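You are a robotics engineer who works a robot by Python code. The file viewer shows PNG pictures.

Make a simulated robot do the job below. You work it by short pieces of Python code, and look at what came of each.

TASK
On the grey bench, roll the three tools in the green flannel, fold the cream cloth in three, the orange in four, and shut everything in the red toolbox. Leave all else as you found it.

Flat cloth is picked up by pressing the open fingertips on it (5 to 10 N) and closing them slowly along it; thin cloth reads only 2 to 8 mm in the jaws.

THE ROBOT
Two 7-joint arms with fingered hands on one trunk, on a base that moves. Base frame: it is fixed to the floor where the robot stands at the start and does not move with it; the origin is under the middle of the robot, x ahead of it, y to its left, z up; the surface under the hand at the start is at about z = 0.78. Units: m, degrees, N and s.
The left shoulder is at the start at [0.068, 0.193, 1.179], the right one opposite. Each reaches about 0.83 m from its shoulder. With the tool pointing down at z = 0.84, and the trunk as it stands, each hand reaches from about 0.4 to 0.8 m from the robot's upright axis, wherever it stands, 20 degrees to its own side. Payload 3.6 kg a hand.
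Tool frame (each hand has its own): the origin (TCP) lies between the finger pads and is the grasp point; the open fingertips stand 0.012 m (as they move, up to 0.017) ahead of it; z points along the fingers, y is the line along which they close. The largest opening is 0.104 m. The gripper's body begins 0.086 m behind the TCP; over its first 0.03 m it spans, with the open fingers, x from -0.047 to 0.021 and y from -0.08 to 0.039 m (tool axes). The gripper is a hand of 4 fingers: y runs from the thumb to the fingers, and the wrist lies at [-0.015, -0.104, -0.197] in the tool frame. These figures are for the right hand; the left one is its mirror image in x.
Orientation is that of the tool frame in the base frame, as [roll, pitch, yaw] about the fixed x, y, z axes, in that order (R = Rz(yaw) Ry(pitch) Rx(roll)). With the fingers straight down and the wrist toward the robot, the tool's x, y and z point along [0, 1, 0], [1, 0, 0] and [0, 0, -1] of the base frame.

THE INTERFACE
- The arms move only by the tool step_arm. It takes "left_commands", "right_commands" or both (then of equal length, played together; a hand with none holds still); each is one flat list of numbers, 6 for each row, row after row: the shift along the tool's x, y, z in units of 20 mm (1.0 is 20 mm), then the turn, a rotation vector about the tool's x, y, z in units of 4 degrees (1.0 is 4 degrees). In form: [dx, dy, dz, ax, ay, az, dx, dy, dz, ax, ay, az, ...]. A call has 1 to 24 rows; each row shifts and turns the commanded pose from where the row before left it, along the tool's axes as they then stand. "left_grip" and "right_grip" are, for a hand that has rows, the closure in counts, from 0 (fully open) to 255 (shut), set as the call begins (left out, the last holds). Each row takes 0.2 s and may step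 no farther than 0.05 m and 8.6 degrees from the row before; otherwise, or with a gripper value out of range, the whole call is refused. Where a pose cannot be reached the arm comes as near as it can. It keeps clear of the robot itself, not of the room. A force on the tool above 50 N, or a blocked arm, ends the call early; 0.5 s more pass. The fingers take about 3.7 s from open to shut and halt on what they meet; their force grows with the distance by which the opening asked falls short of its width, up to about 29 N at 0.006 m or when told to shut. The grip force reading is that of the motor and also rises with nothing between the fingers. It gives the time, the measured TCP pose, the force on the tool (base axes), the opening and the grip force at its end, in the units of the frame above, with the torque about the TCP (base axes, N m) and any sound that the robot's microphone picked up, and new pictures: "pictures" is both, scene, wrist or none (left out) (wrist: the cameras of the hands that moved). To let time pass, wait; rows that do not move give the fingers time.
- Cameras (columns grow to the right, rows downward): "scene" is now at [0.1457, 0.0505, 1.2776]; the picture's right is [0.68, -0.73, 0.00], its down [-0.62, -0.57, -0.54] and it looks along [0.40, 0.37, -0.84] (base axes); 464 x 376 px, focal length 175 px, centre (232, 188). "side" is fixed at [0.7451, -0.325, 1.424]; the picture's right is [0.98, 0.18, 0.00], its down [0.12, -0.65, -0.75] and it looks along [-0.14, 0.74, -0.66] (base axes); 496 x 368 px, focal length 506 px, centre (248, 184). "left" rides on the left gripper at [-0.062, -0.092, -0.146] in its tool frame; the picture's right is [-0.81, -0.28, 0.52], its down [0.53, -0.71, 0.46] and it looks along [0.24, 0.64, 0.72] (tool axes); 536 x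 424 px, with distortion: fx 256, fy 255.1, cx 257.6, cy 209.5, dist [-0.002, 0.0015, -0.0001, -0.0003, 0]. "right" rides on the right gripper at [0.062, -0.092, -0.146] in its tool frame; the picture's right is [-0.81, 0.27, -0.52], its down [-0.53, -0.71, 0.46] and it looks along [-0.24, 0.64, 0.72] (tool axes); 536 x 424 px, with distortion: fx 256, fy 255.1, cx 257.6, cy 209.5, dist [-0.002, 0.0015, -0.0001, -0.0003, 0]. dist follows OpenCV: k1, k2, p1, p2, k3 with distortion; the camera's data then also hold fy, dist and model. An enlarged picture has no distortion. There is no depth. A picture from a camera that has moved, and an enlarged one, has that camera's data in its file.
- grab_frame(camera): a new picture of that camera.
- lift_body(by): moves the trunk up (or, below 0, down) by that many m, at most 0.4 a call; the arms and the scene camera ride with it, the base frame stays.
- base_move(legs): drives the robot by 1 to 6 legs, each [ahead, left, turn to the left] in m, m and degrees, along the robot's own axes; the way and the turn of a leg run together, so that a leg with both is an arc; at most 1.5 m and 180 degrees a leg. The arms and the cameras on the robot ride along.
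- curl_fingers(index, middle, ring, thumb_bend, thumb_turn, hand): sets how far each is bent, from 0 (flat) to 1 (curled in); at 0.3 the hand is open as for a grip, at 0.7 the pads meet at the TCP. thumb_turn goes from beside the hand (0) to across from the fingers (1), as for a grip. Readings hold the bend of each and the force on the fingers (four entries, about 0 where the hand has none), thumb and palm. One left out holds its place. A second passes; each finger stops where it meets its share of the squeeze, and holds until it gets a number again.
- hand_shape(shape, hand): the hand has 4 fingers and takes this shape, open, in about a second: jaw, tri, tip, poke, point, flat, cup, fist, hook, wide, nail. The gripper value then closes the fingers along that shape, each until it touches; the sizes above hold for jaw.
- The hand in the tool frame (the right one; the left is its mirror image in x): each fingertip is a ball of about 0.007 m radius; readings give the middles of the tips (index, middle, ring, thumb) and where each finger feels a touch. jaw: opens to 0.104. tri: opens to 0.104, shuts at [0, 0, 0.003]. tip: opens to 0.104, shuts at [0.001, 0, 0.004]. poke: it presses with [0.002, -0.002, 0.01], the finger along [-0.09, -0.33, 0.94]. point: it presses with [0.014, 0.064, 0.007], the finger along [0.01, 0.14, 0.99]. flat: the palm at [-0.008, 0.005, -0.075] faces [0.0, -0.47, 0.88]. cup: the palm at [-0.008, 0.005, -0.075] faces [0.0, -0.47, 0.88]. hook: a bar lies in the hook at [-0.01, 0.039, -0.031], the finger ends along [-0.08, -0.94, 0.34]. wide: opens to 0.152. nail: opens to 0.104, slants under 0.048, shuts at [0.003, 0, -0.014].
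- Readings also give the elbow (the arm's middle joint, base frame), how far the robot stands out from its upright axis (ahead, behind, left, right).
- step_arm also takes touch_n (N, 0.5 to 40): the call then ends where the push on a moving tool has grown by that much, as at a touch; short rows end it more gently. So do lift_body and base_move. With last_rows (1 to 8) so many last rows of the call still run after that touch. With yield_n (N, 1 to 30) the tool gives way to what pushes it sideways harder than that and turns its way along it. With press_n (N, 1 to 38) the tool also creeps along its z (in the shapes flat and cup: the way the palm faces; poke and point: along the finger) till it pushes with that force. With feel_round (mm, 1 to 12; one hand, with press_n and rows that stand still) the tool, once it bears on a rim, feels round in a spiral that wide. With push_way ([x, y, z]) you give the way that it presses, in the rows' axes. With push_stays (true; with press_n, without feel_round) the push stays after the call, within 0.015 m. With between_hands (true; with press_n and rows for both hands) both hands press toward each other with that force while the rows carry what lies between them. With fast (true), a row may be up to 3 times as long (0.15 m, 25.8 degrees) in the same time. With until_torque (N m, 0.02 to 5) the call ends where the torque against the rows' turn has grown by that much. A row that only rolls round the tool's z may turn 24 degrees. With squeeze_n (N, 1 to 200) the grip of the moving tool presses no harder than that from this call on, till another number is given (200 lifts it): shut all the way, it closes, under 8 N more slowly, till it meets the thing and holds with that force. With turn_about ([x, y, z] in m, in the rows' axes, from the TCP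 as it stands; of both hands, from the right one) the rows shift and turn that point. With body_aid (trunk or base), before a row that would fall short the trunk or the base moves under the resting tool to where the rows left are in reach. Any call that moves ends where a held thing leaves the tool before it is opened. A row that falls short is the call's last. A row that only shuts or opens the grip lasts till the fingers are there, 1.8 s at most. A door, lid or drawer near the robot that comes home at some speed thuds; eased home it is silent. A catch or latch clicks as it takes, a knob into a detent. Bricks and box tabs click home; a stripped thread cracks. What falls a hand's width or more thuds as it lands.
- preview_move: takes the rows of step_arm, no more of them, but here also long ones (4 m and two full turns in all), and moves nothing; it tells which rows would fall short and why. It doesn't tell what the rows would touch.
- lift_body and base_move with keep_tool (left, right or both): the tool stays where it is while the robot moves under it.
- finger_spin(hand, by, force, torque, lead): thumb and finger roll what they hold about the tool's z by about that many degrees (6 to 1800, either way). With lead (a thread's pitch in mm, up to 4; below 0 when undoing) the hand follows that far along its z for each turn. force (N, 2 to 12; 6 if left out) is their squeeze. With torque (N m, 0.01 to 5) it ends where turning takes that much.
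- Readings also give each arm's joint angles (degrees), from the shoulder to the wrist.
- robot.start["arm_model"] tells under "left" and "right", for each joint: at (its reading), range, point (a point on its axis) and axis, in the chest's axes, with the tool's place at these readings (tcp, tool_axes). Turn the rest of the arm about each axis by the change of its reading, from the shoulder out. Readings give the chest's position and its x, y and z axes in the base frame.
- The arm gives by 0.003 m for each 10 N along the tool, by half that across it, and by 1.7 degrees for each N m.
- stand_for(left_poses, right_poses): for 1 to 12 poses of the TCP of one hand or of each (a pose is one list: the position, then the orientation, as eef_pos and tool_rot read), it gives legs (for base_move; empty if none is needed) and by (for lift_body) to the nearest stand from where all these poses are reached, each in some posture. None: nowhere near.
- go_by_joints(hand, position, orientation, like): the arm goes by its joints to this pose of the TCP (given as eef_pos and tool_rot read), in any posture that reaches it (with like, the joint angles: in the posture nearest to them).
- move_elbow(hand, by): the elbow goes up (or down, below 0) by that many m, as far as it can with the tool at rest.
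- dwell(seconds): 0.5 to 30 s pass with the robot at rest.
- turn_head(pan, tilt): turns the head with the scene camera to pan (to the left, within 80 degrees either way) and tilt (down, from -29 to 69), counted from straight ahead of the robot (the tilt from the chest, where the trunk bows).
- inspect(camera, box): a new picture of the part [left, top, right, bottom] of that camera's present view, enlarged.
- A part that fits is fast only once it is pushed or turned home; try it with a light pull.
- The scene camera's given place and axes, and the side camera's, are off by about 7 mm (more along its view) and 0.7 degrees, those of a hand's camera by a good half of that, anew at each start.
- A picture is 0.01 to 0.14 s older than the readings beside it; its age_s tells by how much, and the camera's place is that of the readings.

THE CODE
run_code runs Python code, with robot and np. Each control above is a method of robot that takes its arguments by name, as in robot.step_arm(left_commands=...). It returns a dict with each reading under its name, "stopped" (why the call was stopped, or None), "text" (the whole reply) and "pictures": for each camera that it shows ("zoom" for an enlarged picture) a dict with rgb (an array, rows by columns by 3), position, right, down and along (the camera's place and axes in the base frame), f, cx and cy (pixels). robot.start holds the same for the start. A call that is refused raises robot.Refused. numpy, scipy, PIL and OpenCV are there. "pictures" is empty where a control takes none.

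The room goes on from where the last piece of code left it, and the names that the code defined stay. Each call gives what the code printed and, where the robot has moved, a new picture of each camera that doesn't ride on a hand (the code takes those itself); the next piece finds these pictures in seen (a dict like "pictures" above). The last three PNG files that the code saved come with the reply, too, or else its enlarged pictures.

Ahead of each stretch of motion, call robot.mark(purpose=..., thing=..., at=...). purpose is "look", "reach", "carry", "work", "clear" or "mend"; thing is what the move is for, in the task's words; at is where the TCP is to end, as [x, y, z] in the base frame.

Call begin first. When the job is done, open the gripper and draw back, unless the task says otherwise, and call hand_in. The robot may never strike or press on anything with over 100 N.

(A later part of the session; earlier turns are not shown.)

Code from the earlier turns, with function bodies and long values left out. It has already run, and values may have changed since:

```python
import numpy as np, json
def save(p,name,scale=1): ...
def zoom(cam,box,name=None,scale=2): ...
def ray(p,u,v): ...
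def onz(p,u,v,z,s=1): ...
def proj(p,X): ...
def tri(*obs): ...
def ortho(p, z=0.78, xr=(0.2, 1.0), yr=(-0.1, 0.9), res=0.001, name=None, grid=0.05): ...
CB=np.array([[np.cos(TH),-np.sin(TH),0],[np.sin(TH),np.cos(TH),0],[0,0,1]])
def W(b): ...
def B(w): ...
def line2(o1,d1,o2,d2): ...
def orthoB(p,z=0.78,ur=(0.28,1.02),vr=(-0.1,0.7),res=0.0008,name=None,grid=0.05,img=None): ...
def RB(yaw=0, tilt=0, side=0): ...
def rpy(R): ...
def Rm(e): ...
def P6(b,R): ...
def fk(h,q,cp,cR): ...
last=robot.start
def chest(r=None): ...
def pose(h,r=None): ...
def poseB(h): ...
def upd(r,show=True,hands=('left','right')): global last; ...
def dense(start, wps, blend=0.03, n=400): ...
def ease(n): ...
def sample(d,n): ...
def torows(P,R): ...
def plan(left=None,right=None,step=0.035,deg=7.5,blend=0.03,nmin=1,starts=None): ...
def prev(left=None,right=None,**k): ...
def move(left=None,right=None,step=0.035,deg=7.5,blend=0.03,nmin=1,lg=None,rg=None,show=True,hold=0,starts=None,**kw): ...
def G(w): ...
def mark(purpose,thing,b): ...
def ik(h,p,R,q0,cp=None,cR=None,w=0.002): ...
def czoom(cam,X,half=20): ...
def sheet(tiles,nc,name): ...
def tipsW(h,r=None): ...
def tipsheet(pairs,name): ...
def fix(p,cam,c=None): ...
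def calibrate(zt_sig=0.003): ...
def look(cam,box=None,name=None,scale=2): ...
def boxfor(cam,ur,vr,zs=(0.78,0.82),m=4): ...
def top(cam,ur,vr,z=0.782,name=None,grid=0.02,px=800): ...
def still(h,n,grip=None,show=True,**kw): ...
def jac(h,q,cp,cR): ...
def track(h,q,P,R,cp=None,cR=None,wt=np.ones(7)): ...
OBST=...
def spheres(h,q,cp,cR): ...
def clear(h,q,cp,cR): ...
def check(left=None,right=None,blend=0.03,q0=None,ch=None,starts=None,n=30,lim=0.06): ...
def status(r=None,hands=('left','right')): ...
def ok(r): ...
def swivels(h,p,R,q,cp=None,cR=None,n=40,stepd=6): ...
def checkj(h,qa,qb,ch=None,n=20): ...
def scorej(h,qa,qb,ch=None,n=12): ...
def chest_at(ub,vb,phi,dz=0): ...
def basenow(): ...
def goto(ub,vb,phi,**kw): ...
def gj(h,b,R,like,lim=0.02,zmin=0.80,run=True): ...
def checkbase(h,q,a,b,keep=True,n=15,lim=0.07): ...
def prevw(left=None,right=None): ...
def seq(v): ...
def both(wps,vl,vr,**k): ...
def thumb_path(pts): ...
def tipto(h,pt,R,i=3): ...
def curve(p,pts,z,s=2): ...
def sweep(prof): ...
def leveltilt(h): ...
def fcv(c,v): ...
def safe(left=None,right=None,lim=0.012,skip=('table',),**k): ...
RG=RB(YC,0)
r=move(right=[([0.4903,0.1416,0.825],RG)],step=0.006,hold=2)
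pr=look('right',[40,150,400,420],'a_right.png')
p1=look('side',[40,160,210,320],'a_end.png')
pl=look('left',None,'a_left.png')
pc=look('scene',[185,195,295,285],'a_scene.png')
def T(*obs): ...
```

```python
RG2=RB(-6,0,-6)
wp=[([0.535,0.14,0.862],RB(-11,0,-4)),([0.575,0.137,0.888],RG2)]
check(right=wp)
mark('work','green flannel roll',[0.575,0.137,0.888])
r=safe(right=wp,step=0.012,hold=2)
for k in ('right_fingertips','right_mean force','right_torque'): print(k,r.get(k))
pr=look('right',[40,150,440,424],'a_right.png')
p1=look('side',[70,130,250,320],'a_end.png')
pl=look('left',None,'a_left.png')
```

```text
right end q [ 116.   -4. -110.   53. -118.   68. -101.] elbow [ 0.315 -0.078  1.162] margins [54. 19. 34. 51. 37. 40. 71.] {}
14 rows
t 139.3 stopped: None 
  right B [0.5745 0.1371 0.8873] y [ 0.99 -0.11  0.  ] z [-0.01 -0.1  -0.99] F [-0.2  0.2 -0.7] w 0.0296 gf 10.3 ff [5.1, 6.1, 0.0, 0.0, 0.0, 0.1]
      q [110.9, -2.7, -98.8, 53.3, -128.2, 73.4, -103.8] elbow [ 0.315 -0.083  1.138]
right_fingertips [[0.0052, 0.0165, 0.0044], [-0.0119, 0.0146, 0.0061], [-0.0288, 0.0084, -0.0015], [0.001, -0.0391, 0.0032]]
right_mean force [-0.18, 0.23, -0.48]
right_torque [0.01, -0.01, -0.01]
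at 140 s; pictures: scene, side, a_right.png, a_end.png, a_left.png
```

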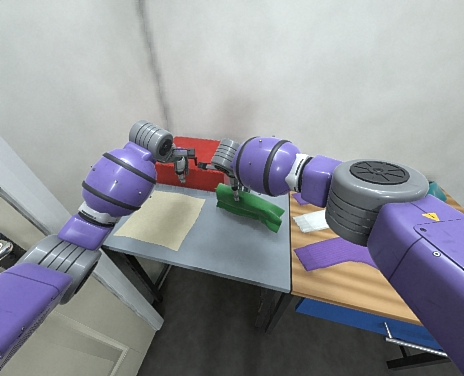

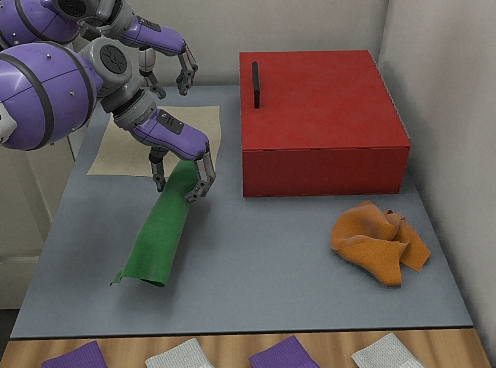

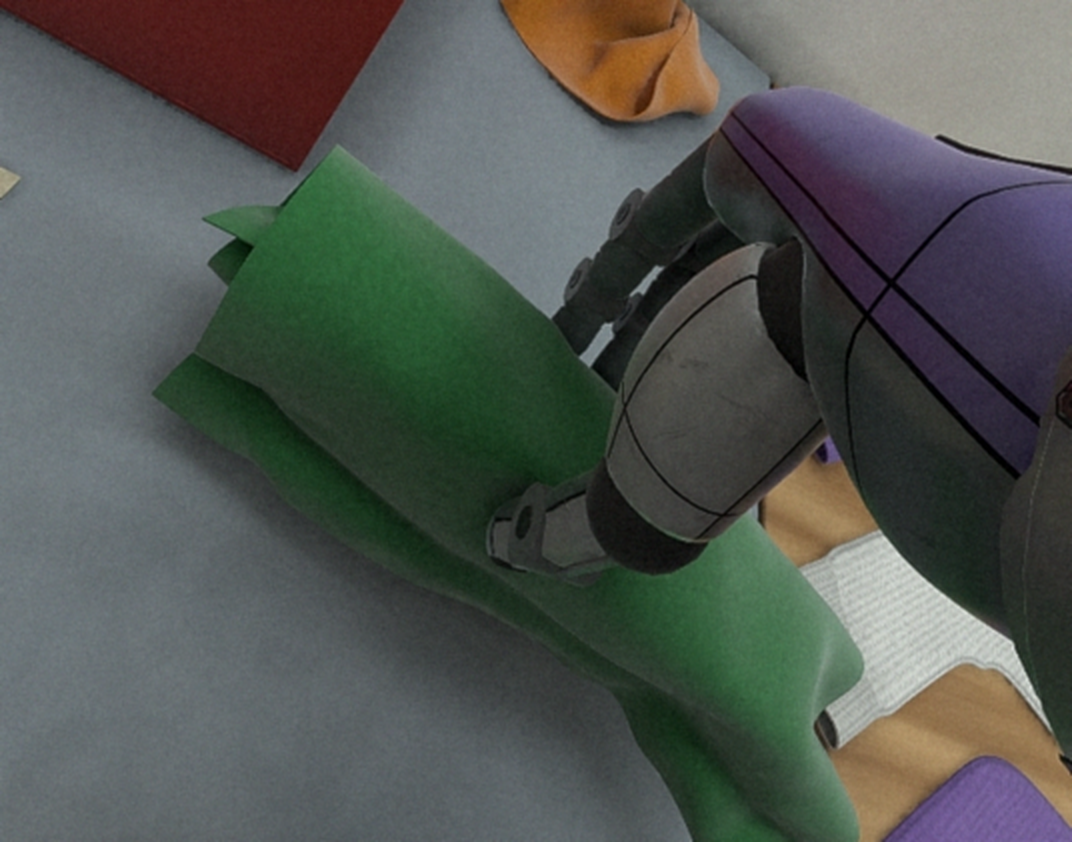

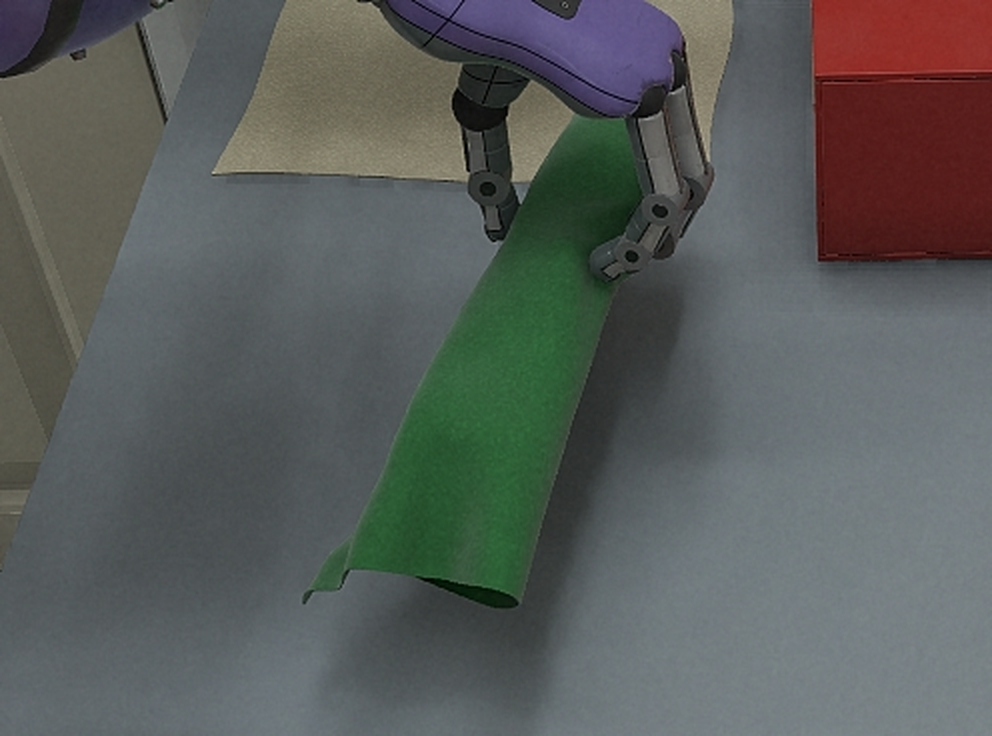

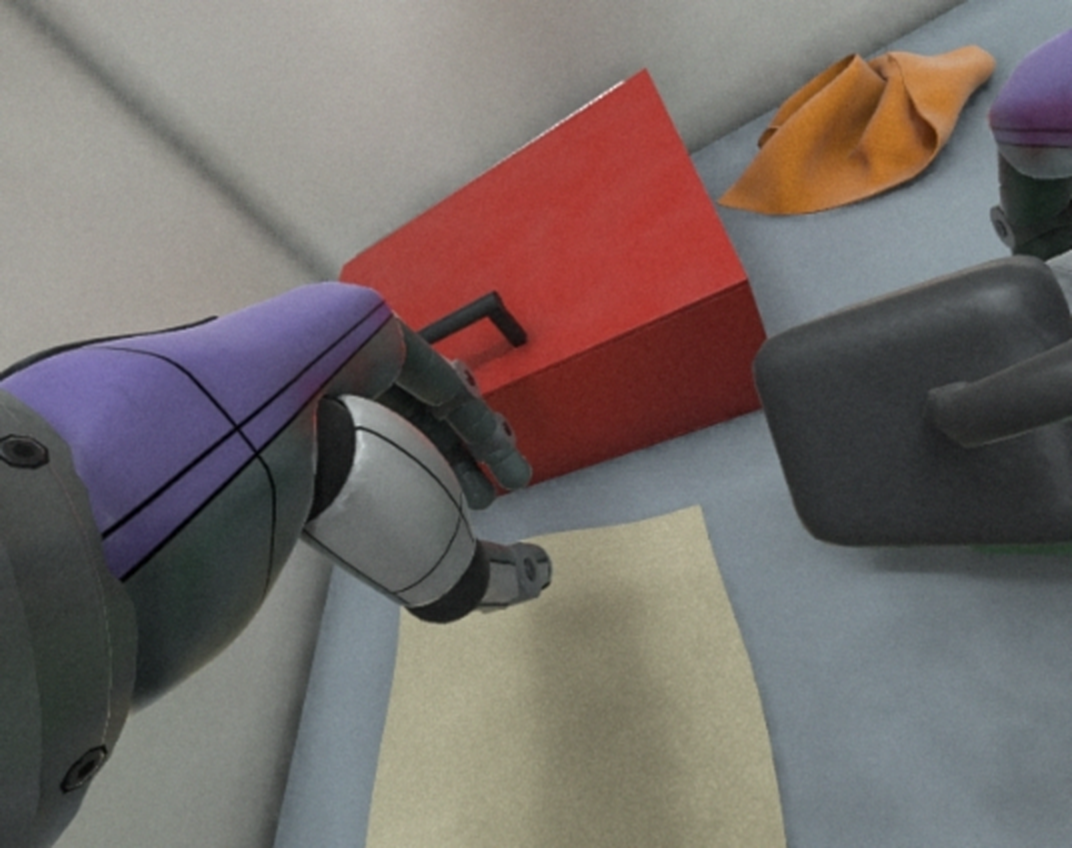

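```python
pc=look('scene',[195,165,305,255],'a_scene.png')
```

```text
at 140 s; pictures: a_scene.png
```

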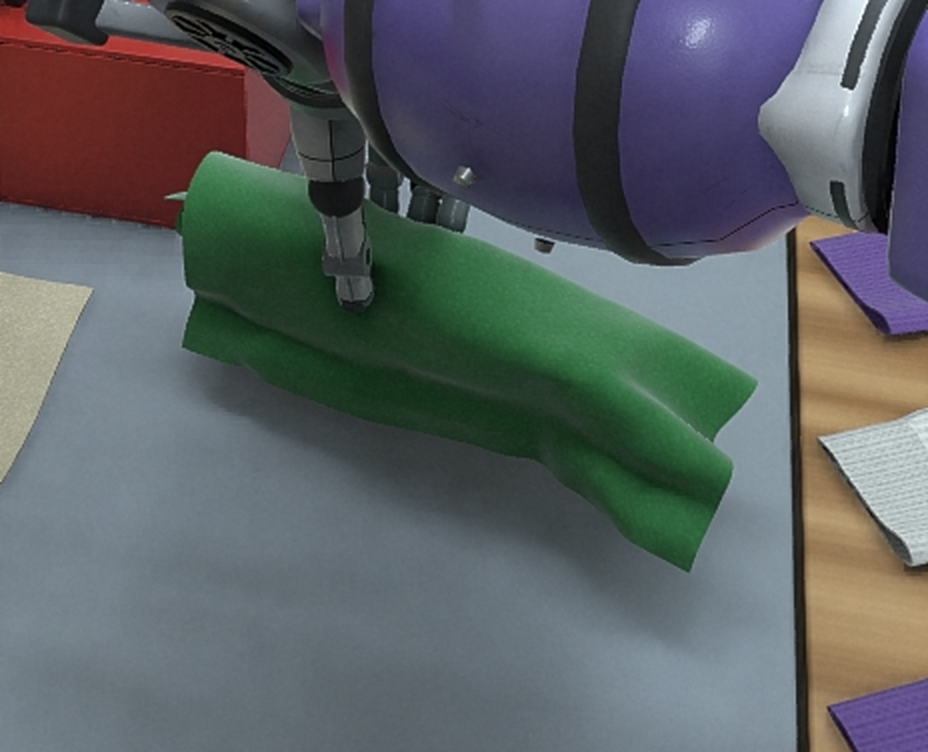

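```python
print('L tail corner',T((pr,152,393),(pc,183,347)))
print('L tail kink',T((pr,195,353),(pc,195,292)))
print('L inner corner',T((pr,203,218),(pc,165,198)))
print('R tail corner',T((p1,304,602),(pc,690,572)))
print('R shoulder',T((p1,348,571),(pc,733,466)))
print('R far corner',T((p1,520,600),(pc,758,383)))
print(np.round([B(t) for t in tipsW('right')],4))
```

```text
L tail corner (array([0.5551, 0.2268, 0.8098]), [0.0002, 0.0002])
L tail kink (array([0.5596, 0.222 , 0.8417]), [0.0016, 0.0016])
L inner corner (array([0.5694, 0.2357, 0.8873]), [0.0008, 0.0008])
R tail corner (array([ 0.4703, -0.0068,  0.8281]), [0.0007, 0.0007])
R shoulder (array([ 0.4957, -0.0178,  0.8622]), [0.0015, 0.0015])
R far corner (array([ 0.5551, -0.0269,  0.852 ]), [0.0013, 0.0013])
[[0.5914 0.14   0.8824]
 [0.5876 0.1231 0.8824]
 [0.5796 0.1079 0.8917]
 [0.5357 0.1422 0.884 ]]
at 140 s; pictures: none, as the robot has not moved
```

```python
RG3=RB(-2,0,-6); RG4=RB(0,0,-4)
wp=[([0.588,0.142,0.862],RG3),([0.53,0.146,0.84],RG3),([0.475,0.15,0.815],RG4)]
check(right=wp)
mark('work','green flannel roll',[0.455,0.15,0.798])
r=safe(right=wp,step=0.012,blend=0.012)
p1=look('side',[60,150,240,330],'a_end.png')
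pc=look('scene',[185,190,295,280],'a_scene.png')
pr=look('right',[40,150,440,424],'a_right.png')
```

```text
right end q [ 105.    4. -105.   79. -138.   76.  -86.] elbow [ 0.314 -0.121  1.103] margins [59. 19. 42. 47. 26. 39. 64.] {}
16 rows
t 143.2 stopped: None 
  right B [0.4751 0.1494 0.8151] y [1.   0.01 0.  ] z [ 0.   -0.07 -1.  ] F [ 0.2  0.1 -0.5] w 0.0296 gf 10.0 ff [5.1, 6.1, 0.0, 0.0, 0.1, 0.0]
      q [103.7, 4.4, -102.9, 79.3, -139.7, 76.9, -87.8] elbow [ 0.313 -0.123  1.097]
at 143 s; pictures: scene, side, a_end.png, a_scene.png, a_right.png
```

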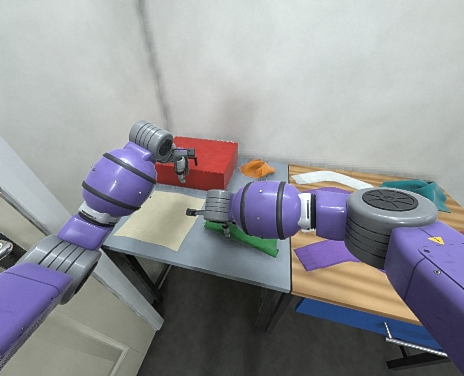

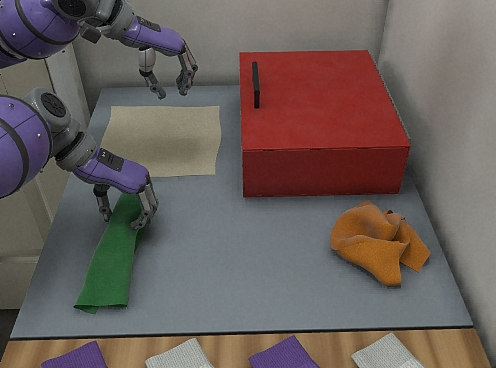

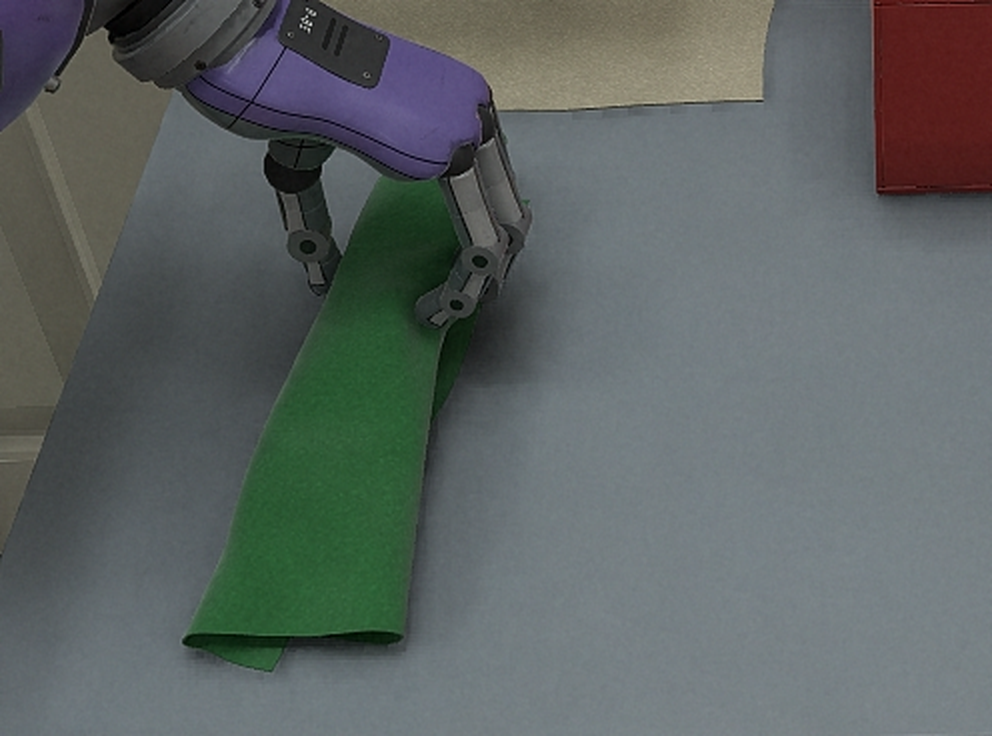

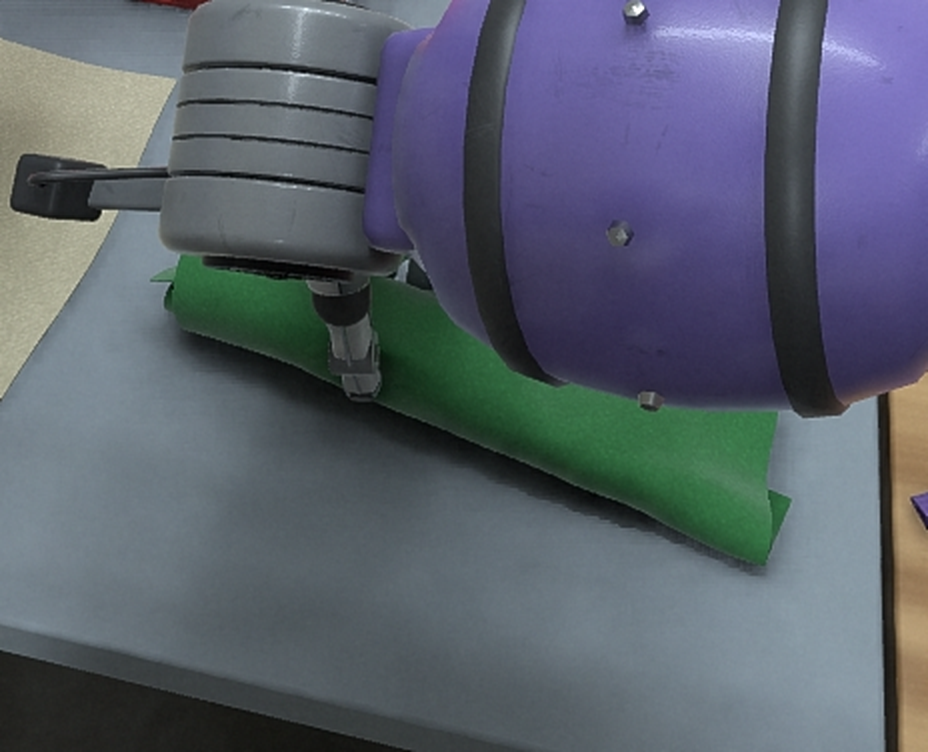

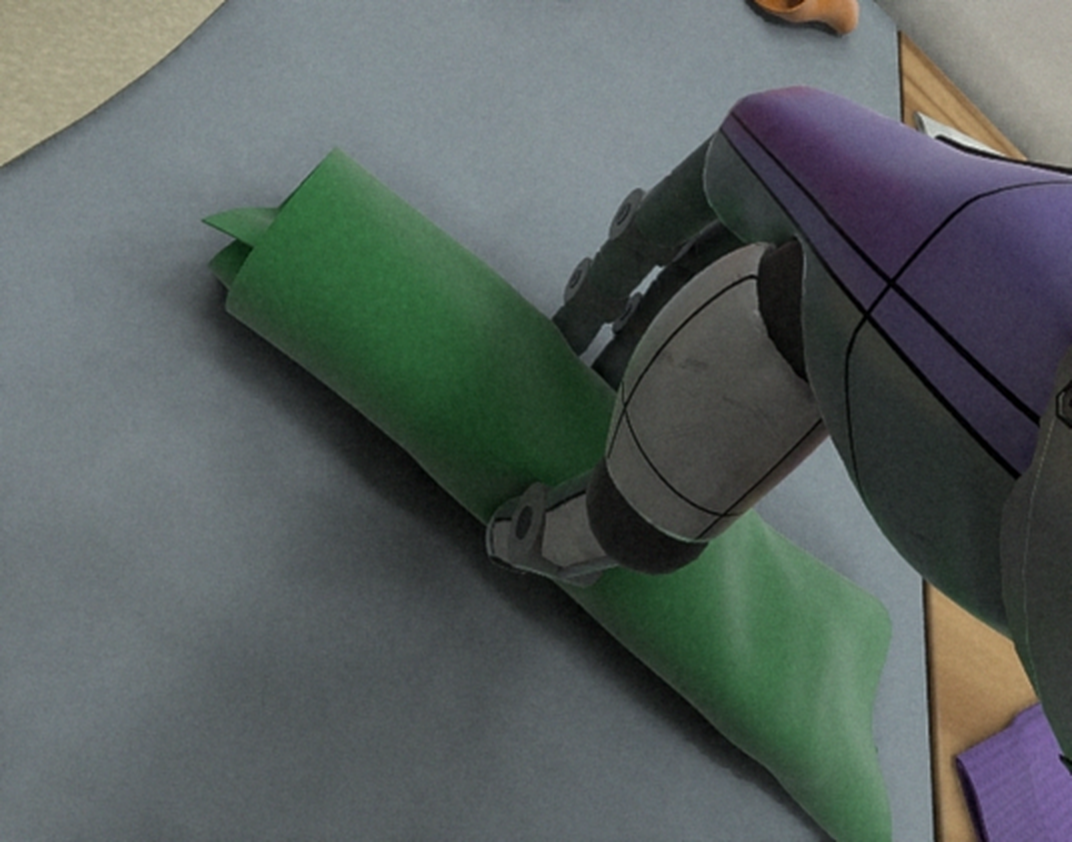

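```python
r=safe(right=[([0.452,0.15,0.803],RB(2,0,-3))],step=0.01)
r=move(right=[([0.444,0.15,0.794],RB(2,0,-2))],step=0.004,touch_n=2.5)
p1=look('side',[50,150,230,330],'a_end.png')
pr=look('right',[40,150,440,424],'a_right.png')
print(np.round([B(t) for t in tipsW('right')],4))
```

```text
4 rows
t 144.5 stopped: None 
  right B [0.4524 0.1493 0.8038] y [ 1.    0.03 -0.  ] z [-0.   -0.05 -1.  ] F [0.7 0.3 1. ] w 0.0293 gf 10.5 ff [5.9, 6.1, 3.3, 0.1, 0.0, 0.0]
      q [102.4, 6.0, -104.0, 84.5, -142.0, 77.1, -84.5] elbow [ 0.312 -0.132  1.09 ]
5 rows
t 145.7 stopped: stopped in row 4 (right hand): the force on the tool changed by as much as was asked; the commanded pose now lies on the row's line, as far along as the tool got 
  right B [0.45   0.1502 0.8008] y [ 1.    0.04 -0.  ] z [-0.   -0.05 -1.  ] F [-0.4  0.3  1.4] w 0.0289 gf 9.6 ff [6.0, 6.0, 0.0, 0.0, 0.1, 0.0]
      q [102.1, 6.1, -104.2, 84.9, -142.4, 76.7, -84.2] elbow [ 0.312 -0.133  1.088]
[[0.4658 0.1561 0.7969]
 [0.465  0.1386 0.7952]
 [0.4579 0.1236 0.8039]
 [0.4109 0.1496 0.7977]]
at 146 s; pictures: scene, side, a_end.png, a_right.png
```

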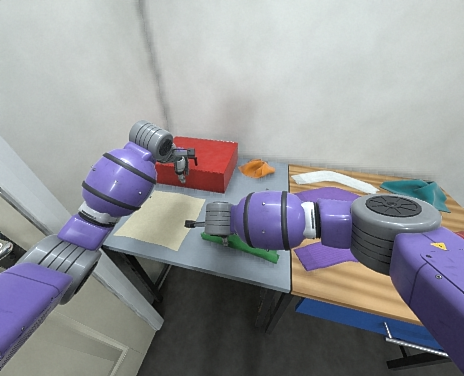

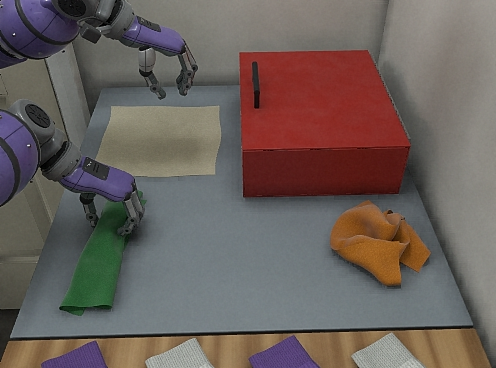

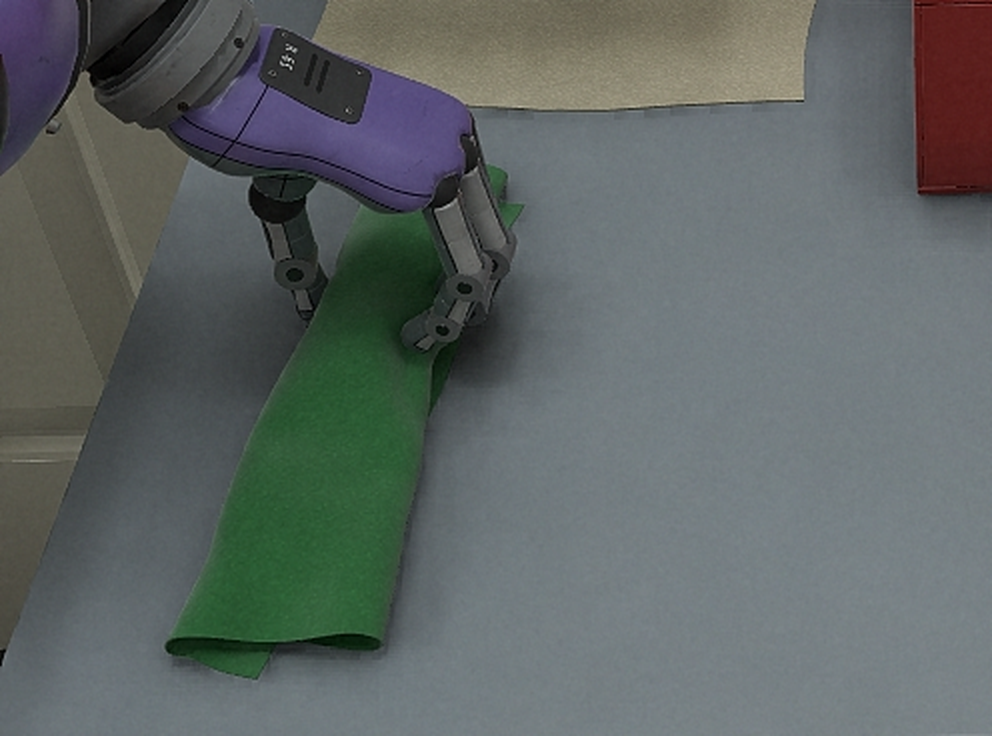

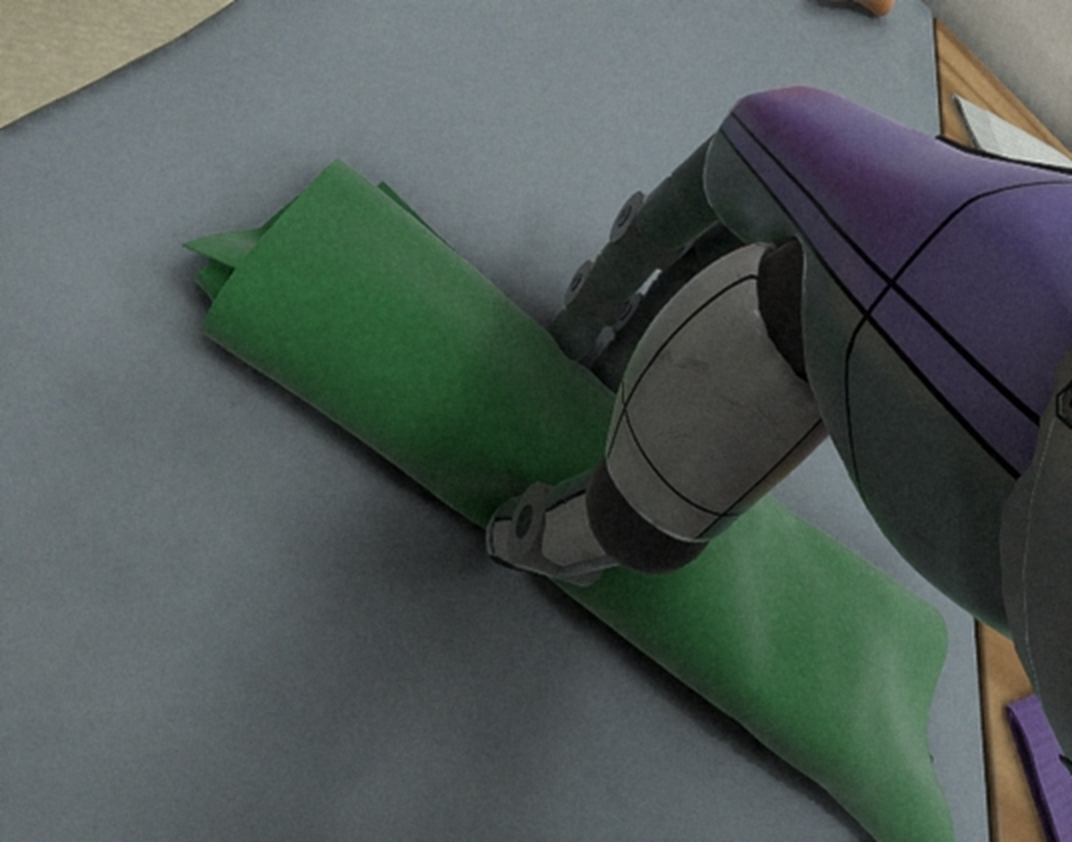

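```python
HG=np.array([0.957,0.892])
def hpos(th,v=0.412):
    a=np.radians(th+7.8); return [HG[0]-0.2645*np.cos(a),v,HG[1]+0.2645*np.sin(a)]
def SF(l=None,r=None):
    a={}
    if l: a['left_poses']=[P6(b,R) for b,R in l]
    if r: a['right_poses']=[P6(b,R) for b,R in r]
    o=robot.stand_for(**a); 
    if o.get('legs') is None: print(o['text'][:300]); return
    u,v,ph=basenow()
    for f,lf,t in o['legs']:
        th=np.radians(t); a_=np.radians(ph)+th/2; k=np.sinc(th/2/np.pi)
        u+=k*(f*np.cos(a_)-lf*np.sin(a_)); v+=k*(f*np.sin(a_)+lf*np.cos(a_)); ph+=t
    print('stand',np.round([u,v,ph],3),'by',o.get('by'))
```

```text
at 146 s; pictures: none, as the robot has not moved
```

```python
for th in (45,60,70):
    for tl in (0,20):
        print('left lid',th,tl,end=' '); SF(l=[(hpos(0),RB(0,20)),(hpos(th),RB(0,tl))])
print('right sweep v=0.42'); SF(r=[([0.83,0.42,0.86],RB(0,0)),([0.725,0.42,0.805],RB(0,-20))])
print('right sweep v=0.42 yaw 30'); SF(r=[([0.83,0.44,0.86],RB(30,0)),([0.745,0.39,0.805],RB(30,-10))])
print('both'); SF(l=[(hpos(0),RB(0,20)),(hpos(50),RB(0,10))],r=[([0.85,0.42,0.86],RB(0,10)),([0.76,0.42,0.805],RB(0,0))])
print('right handle'); SF(r=[(hpos(0,0.39),RB(0,20)),(hpos(45,0.39),RB(0,15))])
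print('right push lid'); SF(r=[([0.75,0.27,0.98],RB(0,60)),([0.94,0.27,1.10],RB(15,60))])
```

```text
left lid 45 0 stand [0.211 0.207 5.9  ] by 0.0
left lid 45 20 stand [0.136 0.2   5.9  ] by 0.0
left lid 60 0 stand [ 0.211  0.207 -9.1  ] by 0.0
left lid 60 20 stand [0.211 0.207 5.9  ] by 0.0
left lid 70 0 stand [  0.211   0.207 -24.1  ] by 0.1
left lid 70 20 stand [0.211 0.207 5.9  ] by 0.0
right sweep v=0.42
stand [ 0.211  0.207 35.9  ] by 0.0
right sweep v=0.42 yaw 30
stand [ 0.211  0.207 35.9  ] by 0.0
both
stand [ 0.211  0.207 20.9  ] by -0.1
right handle
stand [ 0.211  0.207 20.9  ] by 0.0
right push lid
stand [0.211 0.207 5.9  ] by 0.0
at 146 s; pictures: scene, side
```

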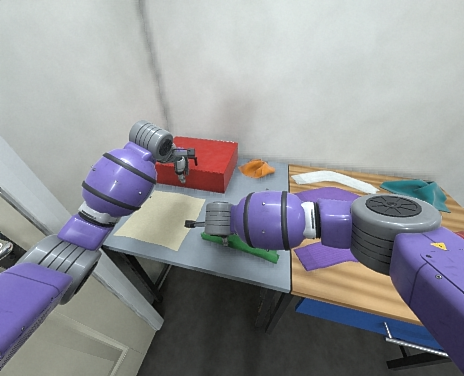

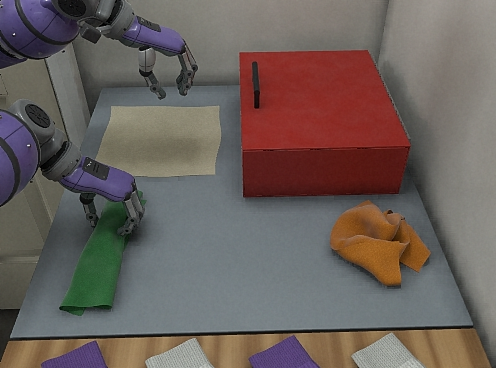

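```python
print(robot.start['pictures'].keys())
save(robot.start['pictures']['scene'],'s0.png',2)
p=look('scene',[80,220,330,376],'s1.png')
import os; print(sorted(os.listdir('.')))
```

```text
dict_keys(['scene', 'right', 'left', 'side'])
['.link', '.mark', '.new', '.shown', 'a.png', 'a_end.png', 'a_end2.png', 'a_left.png', 'a_right.png', 'a_scene.png', 'a_side.png', 'a_top.png', 'b.png', 'c.png', 'now.json', 'pics', 'printed.txt', 's0.png', 's1.png']
at 146 s; pictures: s0.png, s1.png
```

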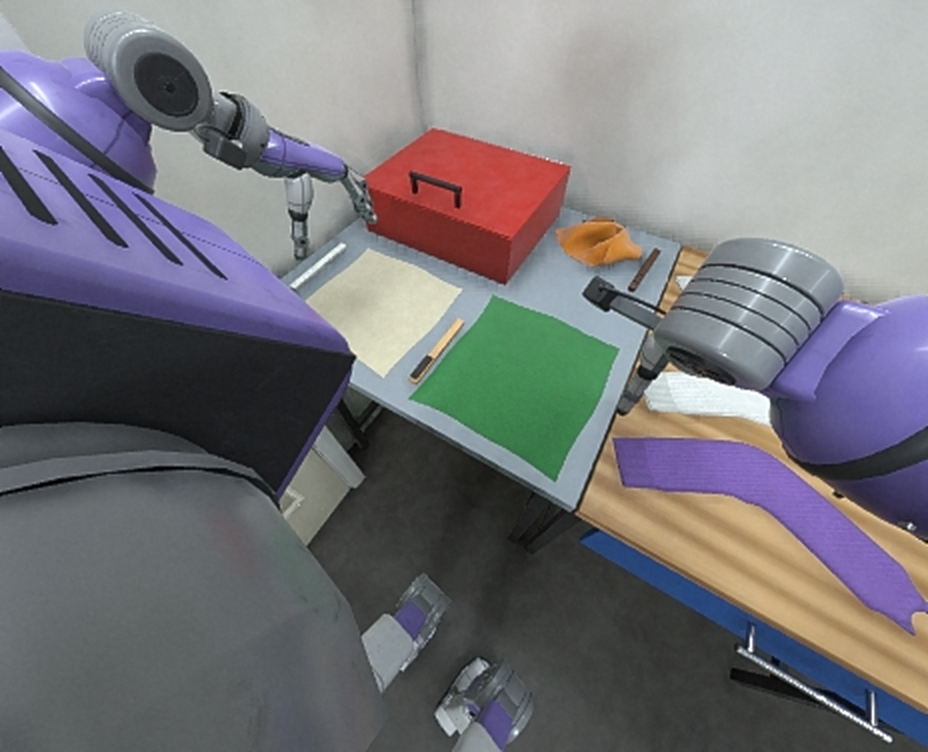

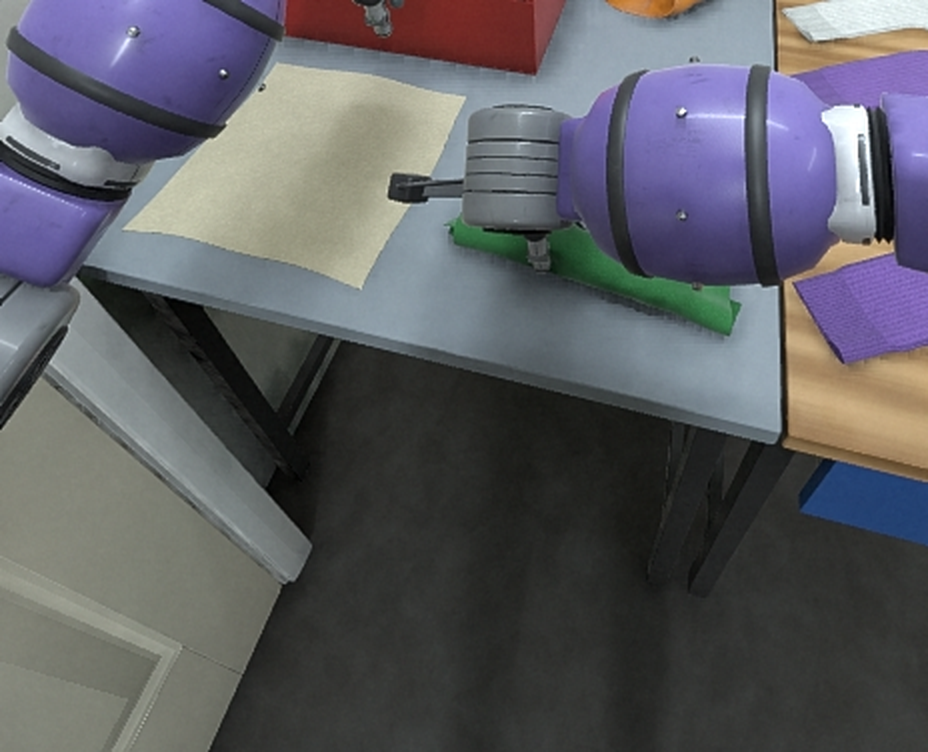

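```python
h1=look('side',[230,45,300,120],'h1.png')
h2=look('left',[195,125,285,205],'h2.png')
h3=look('side',[350,120,430,200],'h3.png')
p0=fix(robot.start['pictures']['scene'],'scene') if False else robot.start['pictures']['scene']
for px in [(430,578),(445,600),(480,660),(530,690),(380,640),(490,740)]: print(px, onz(p0,*px,0.04,2).round(3))
```

```text
(430, 578) [0.118 0.168 0.04 ]
(445, 600) [0.109 0.094 0.04 ]
(480, 660) [ 0.075 -0.075  0.04 ]
(530, 690) [ 0.119 -0.214  0.04 ]
(380, 640) [-0.084  0.162  0.04 ]
(490, 740) [-0.025 -0.198  0.04 ]
at 146 s; pictures: h1.png, h2.png, h3.png
```

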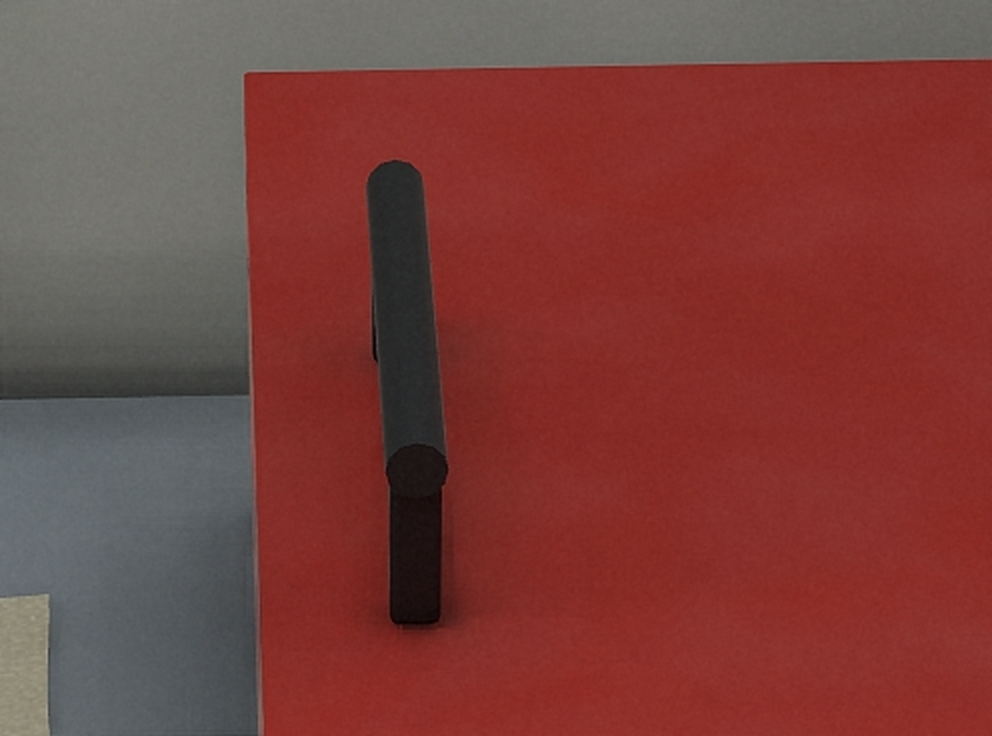

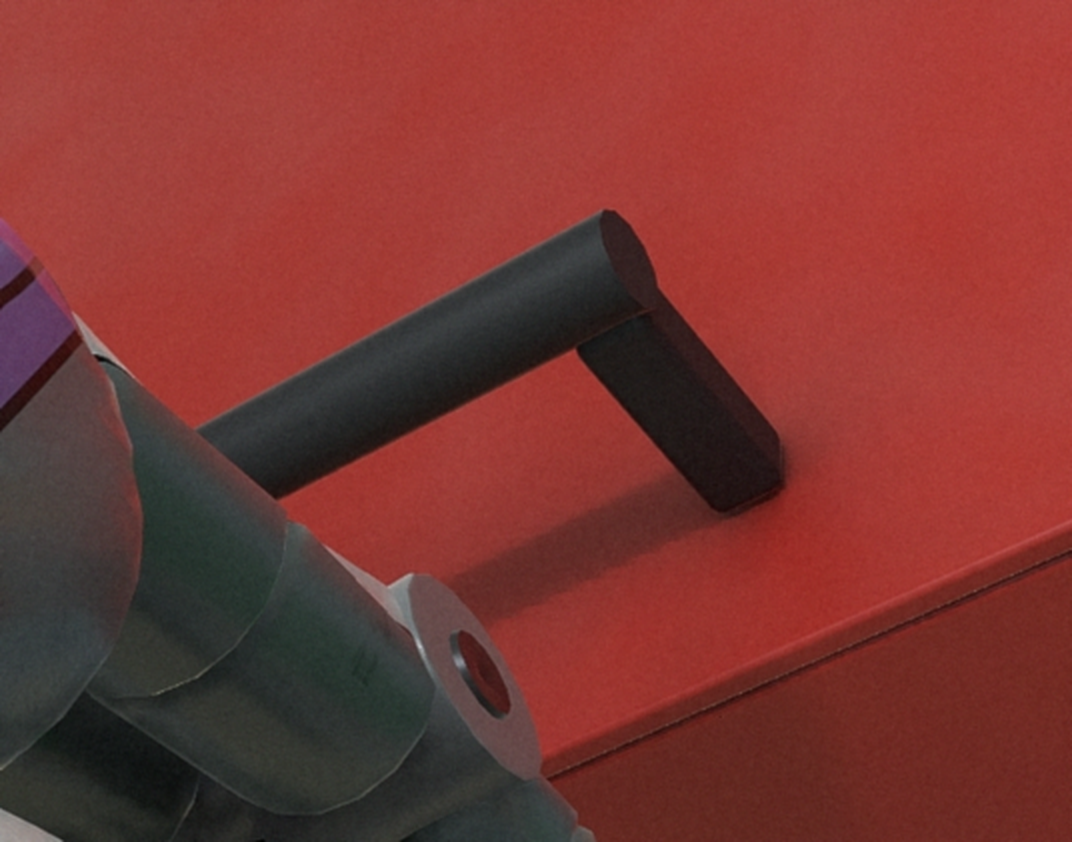

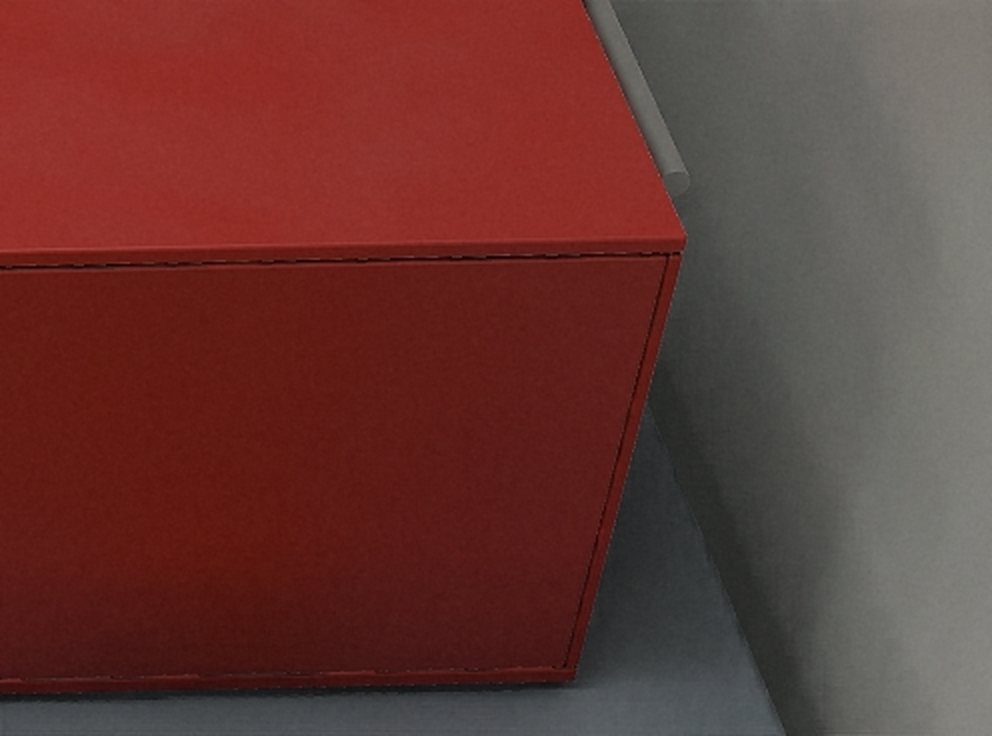

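```python
print('bar right end',T((h1,417,471),(h2,628,261)))
e=T((h1,417,471),(h2,628,261))[0]
print('bar left end',B(onz(h1,394,186,e[2],2)).round(4))
print('hinge end',B(onz(h3,677,182,0.892,2)).round(4), 'lid corner',B(onz(h3,686,238,0.894,2)).round(4),'bottom',B(onz(h3,576,682,0.781,2)).round(4))
for px in [(650,405),(785,735)]: print('table back edge',B(onz(h3,*px,0.781,2)).round(4))
for px in [(246,73),(262,735)]: print('lid front',B(onz(h1,*px,0.894,2)).round(4))
print(basenow())
OBST['handle']=([0.688,0.352,0.89],[0.702,0.475,0.935])
# stage 0: lift roll, raise left
w0=dict(right=[([0.452,0.15,0.83],RB(2,0,-5)),([0.45,0.14,0.905],RB(0,0,-6))],left=[([0.50,0.325,0.99],RB(-8,25))])
Q=check(**w0)
a=basenow(); b=(0.10,0.06,12); c=(0.2,0.2,18)
q1={h:checkbase(h,Q[h],a,b,keep=False) for h in Q}
q2={h:checkbase(h,q1[h],b,c,keep=True) for h in Q}
```

```text
bar right end (array([0.6933, 0.351 , 0.9293]), [0.0003, 0.0003])
bar left end [0.6921 0.4622 0.9293]
hinge end [0.9576 0.2485 0.892 ] lid corner [0.9536 0.2282 0.894 ] bottom [0.9548 0.2291 0.781 ]
table back edge [0.9925 0.3175 0.781 ]
table back edge [0.9928 0.2124 0.781 ]
lid front [0.6619 0.5837 0.894 ]
lid front [0.6632 0.3153 0.894 ]
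(np.float64(-0.07210010763487189), np.float64(0.027322966146446994), 5.899999999999999)
left end q [ 55.  41. -12. 112.  39. -63.  14.] elbow [0.087 0.44  0.98 ] margins [ 98.  51. 123.  32. 125.  28. 142.] {'door': (0.048, 'upper', 30), 'lever': (-0.012, 'upper', 30)}
right end q [ 112.    8.  -98.   93. -132.   89.  -88.] elbow [ 0.324 -0.14   1.147] margins [58. 29. 43. 51. 22. 26. 84.] {}
left after base: q [ 55.  41. -12. 112.  39. -63.  14.] tcp [0.642 0.419 0.993] elbow [0.218 0.489 0.982] {'door': (-0.001, 'upper', 14), 'frame': (-0.007, 'elbow', 14), 'lever': (-0.052, 'upper', 12)}
right after base: q [ 112.    8.  -98.   93. -132.   89.  -88.] tcp [0.612 0.229 0.908] elbow [ 0.516 -0.062  1.149] {}
left after base: q [ 52.  28. -28. 139.  17. -84.  29.] tcp [0.642 0.419 0.993] elbow [0.298 0.576 0.933] {'door': (-0.045, 'upper', 7), 'frame': (-0.052, 'upper', 6), 'lever': (-0.035, 'upper', 3), 'wallL': (0.02, 'upper', 14)}
right after base: q [ 112.   37. -102.  138. -136.  103.  -69.] tcp [0.612 0.229 0.908] elbow [ 0.629 -0.035  1.148] {}
at 146 s; pictures: none, as the robot has not moved
```

```python
for nm,px in [('bench R leg',(650,578)),('bench R leg',(668,583)),('wood leg',(690,590)),('wood leg',(705,596)),('bench L leg',(300,475)),('frame',(311,548)),('frame',(297,580)),('door',(280,585))]:
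    print(nm,B(onz(p,*px,0.0,2)).round(3))
def shoulder(h,b,dz=0):
    return B(fk(h,last[h+'_joint angles'],*chest_at(*b,dz))[2][1])
def wristB(h,b,R): return B(W(b)+R@np.array([0.015 if h=='left' else -0.015,-0.104,-0.197]))
HG=np.array([0.9576,0.891]); HR=np.hypot(0.9576-0.6927,0.9293-0.891); HA=np.degrees(np.arctan2(0.9293-0.891,0.9576-0.6927))
def hpos(th,v=0.40):
    a=np.radians(th+HA); return np.array([HG[0]-HR*np.cos(a),v,HG[1]+HR*np.sin(a)])
for b in [(0.15,0.12,0),(0.17,0.16,5),(0.19,0.2,10),(0.2,0.2,18),(0.17,0.2,20),(0.17,0.22,20),(0.15,0.22,25)]:
    sl,sr=shoulder('left',b),shoulder('right',b)
    d=lambda s,w: round(float(np.linalg.norm(s-w)),3)
    c,s_=np.cos(np.radians(b[2])),np.sin(np.radians(b[2]))
    print(b,sl.round(3),sr.round(3),'grip',d(sl,wristB('left',hpos(0),RB(0,25))),'60',d(sl,wristB('left',hpos(60),RB(0,8))),'sweep',d(sr,wristB('right',[0.83,0.405,0.86],RB(10,10))),d(sr,wristB('right',[0.73,0.405,0.805],RB(10,-18))),'toe',np.round([b[0]+0.13*c+0.22*s_,b[1]+0.13*s_-0.22*c],3))
```

```text
bench R leg [ 0.388 -0.019  0.   ]
bench R leg [ 0.388 -0.048  0.   ]
wood leg [ 0.387 -0.083  0.   ]
wood leg [ 0.386 -0.106  0.   ]
bench L leg [0.386 0.601 0.   ]
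frame [0.295 0.527 0.   ]
frame [0.253 0.527 0.   ]
door [0.241 0.549 0.   ]
(0.15, 0.12, 0) [0.219 0.313 1.179] [ 0.219 -0.073  1.179] grip 0.334 60 0.537 sweep 0.665 0.677 toe [ 0.28 -0.1 ]
(0.17, 0.16, 5) [0.222 0.358 1.179] [ 0.256 -0.026  1.179] grip 0.32 60 0.528 sweep 0.608 0.62 toe [ 0.319 -0.048]
(0.19, 0.2, 10) [0.225 0.402 1.179] [0.292 0.022 1.179] grip 0.313 60 0.522 sweep 0.551 0.563 toe [0.356 0.006]
(0.2, 0.2, 18) [0.207 0.405 1.179] [0.326 0.038 1.179] grip 0.33 60 0.54 sweep 0.517 0.529 toe [0.392 0.031]
(0.17, 0.2, 20) [0.169 0.405 1.179] [0.301 0.043 1.179] grip 0.365 60 0.576 sweep 0.532 0.543 toe [0.367 0.038]
(0.17, 0.22, 20) [0.169 0.425 1.179] [0.301 0.063 1.179] grip 0.365 60 0.576 sweep 0.52 0.531 toe [0.367 0.058]
(0.15, 0.22, 25) [0.132 0.424 1.179] [0.294 0.075 1.179] grip 0.401 60 0.613 sweep 0.518 0.529 toe [0.361 0.076]
at 146 s; pictures: none, as the robot has not moved
```

```python
del OBST['handle']
w0=dict(right=[([0.452,0.15,0.83],RB(2,0,-5)),([0.45,0.135,0.895],RB(0,0,-6))],left=[([0.545,0.335,0.985],RB(8,8))])
Q=check(**w0)
a=basenow(); A0=(0.07,0.05,3); SB=(0.18,0.2,15)
q1={h:checkbase(h,Q[h],a,A0,keep=False) for h in Q}
VH=0.42
def lidR(th): return RB(0,np.interp(th,[0,60],[25,8]),np.interp(th,[0,60],[0,0]))
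def lidT(th,dep=0.008): return hpos(th,VH)+dep*(CB.T@lidR(th))[:,2]
q2=check(left=[(lidT(0)+[-0.02,0,0.04],lidR(0)),(lidT(0),lidR(0))],q0=q1,ch=chest_at(*A0),lim=0.1)
q3=check(left=[(lidT(t),lidR(t)) for t in range(5,46,5)],q0=q2,ch=chest_at(*A0),blend=0.002,lim=0.1)
q4={'left':checkbase('left',q3['left'],A0,SB,keep=True,lim=0.1)}
q5=check(left=[(lidT(t),lidR(t)) for t in range(50,61,5)],q0=q4,ch=chest_at(*SB),blend=0.002,lim=0.1)
qr=checkbase('right',q1['right'],A0,SB,keep=True)
```

```text
left end q [ 75.  30. -22.  94.  28. -85.  22.] elbow [0.177 0.396 1.012] margins [ 95.  51. 123.  50. 136.  28. 142.] {'lever': (0.032, 'upper', 29)}
right end q [ 112.    8.  -99.   93. -133.   88.  -87.] elbow [ 0.323 -0.144  1.142] margins [58. 29. 43. 51. 22. 27. 85.] {}
left after base: q [ 75.  30. -22.  94.  28. -85.  22.] tcp [0.707 0.327 0.988] elbow [0.342 0.406 1.014] {'lever': (0.03, 'upper', 1)}
right after base: q [ 112.    8.  -99.   93. -133.   88.  -87.] tcp [0.602 0.132 0.898] elbow [ 0.461 -0.14   1.144] {}
left end q [ 51.  41.  -9.  95.  35. -50.  10.] elbow [0.242 0.453 0.972] margins [ 95.  53. 125.  42. 127.  30. 150.] {'door': (0.024, 'upper', 20), 'frame': (0.012, 'upper', 20), 'lever': (-0.012, 'upper', 22), 'box': (0.07, 'thumbbase', 30)}
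left end q [103.  28. -23.  52.  39. -73.  -4.] elbow [0.4   0.398 1.137] margins [ 67.  51. 124.  49. 124.  41. 162.] {'door': (0.033, 'upper', 4), 'frame': (0.019, 'upper', 7), 'lever': (-0.002, 'upper', 0), 'box': (0.07, 'thumbbase', 0)}
left after base: q [ 93.  14. -33.  90.  30. -91.  23.] tcp [0.799 0.42  1.098] elbow [0.463 0.535 1.077] {'door': (0.05, 'upper', 14), 'frame': (0.012, 'upper', 14), 'lever': (0.086, 'upper', 14), 'wallL': (0.061, 'upper', 14)}
left end q [108.   5. -34.  60.  32. -85.  15.] elbow [0.496 0.494 1.151] margins [ 62.  28. 113.  54. 132.  24. 149.] {'door': (0.05, 'upper', 0), 'frame': (0.012, 'upper', 0), 'lever': (0.086, 'upper', 0), 'wallL': (0.061, 'upper', 0)}
right after base: q [ 111.   52. -106.  144. -141.  100.  -71.] tcp [0.602 0.132 0.898] elbow [ 0.561 -0.134  1.15 ] {}
at 146 s; pictures: none, as the robot has not moved
```

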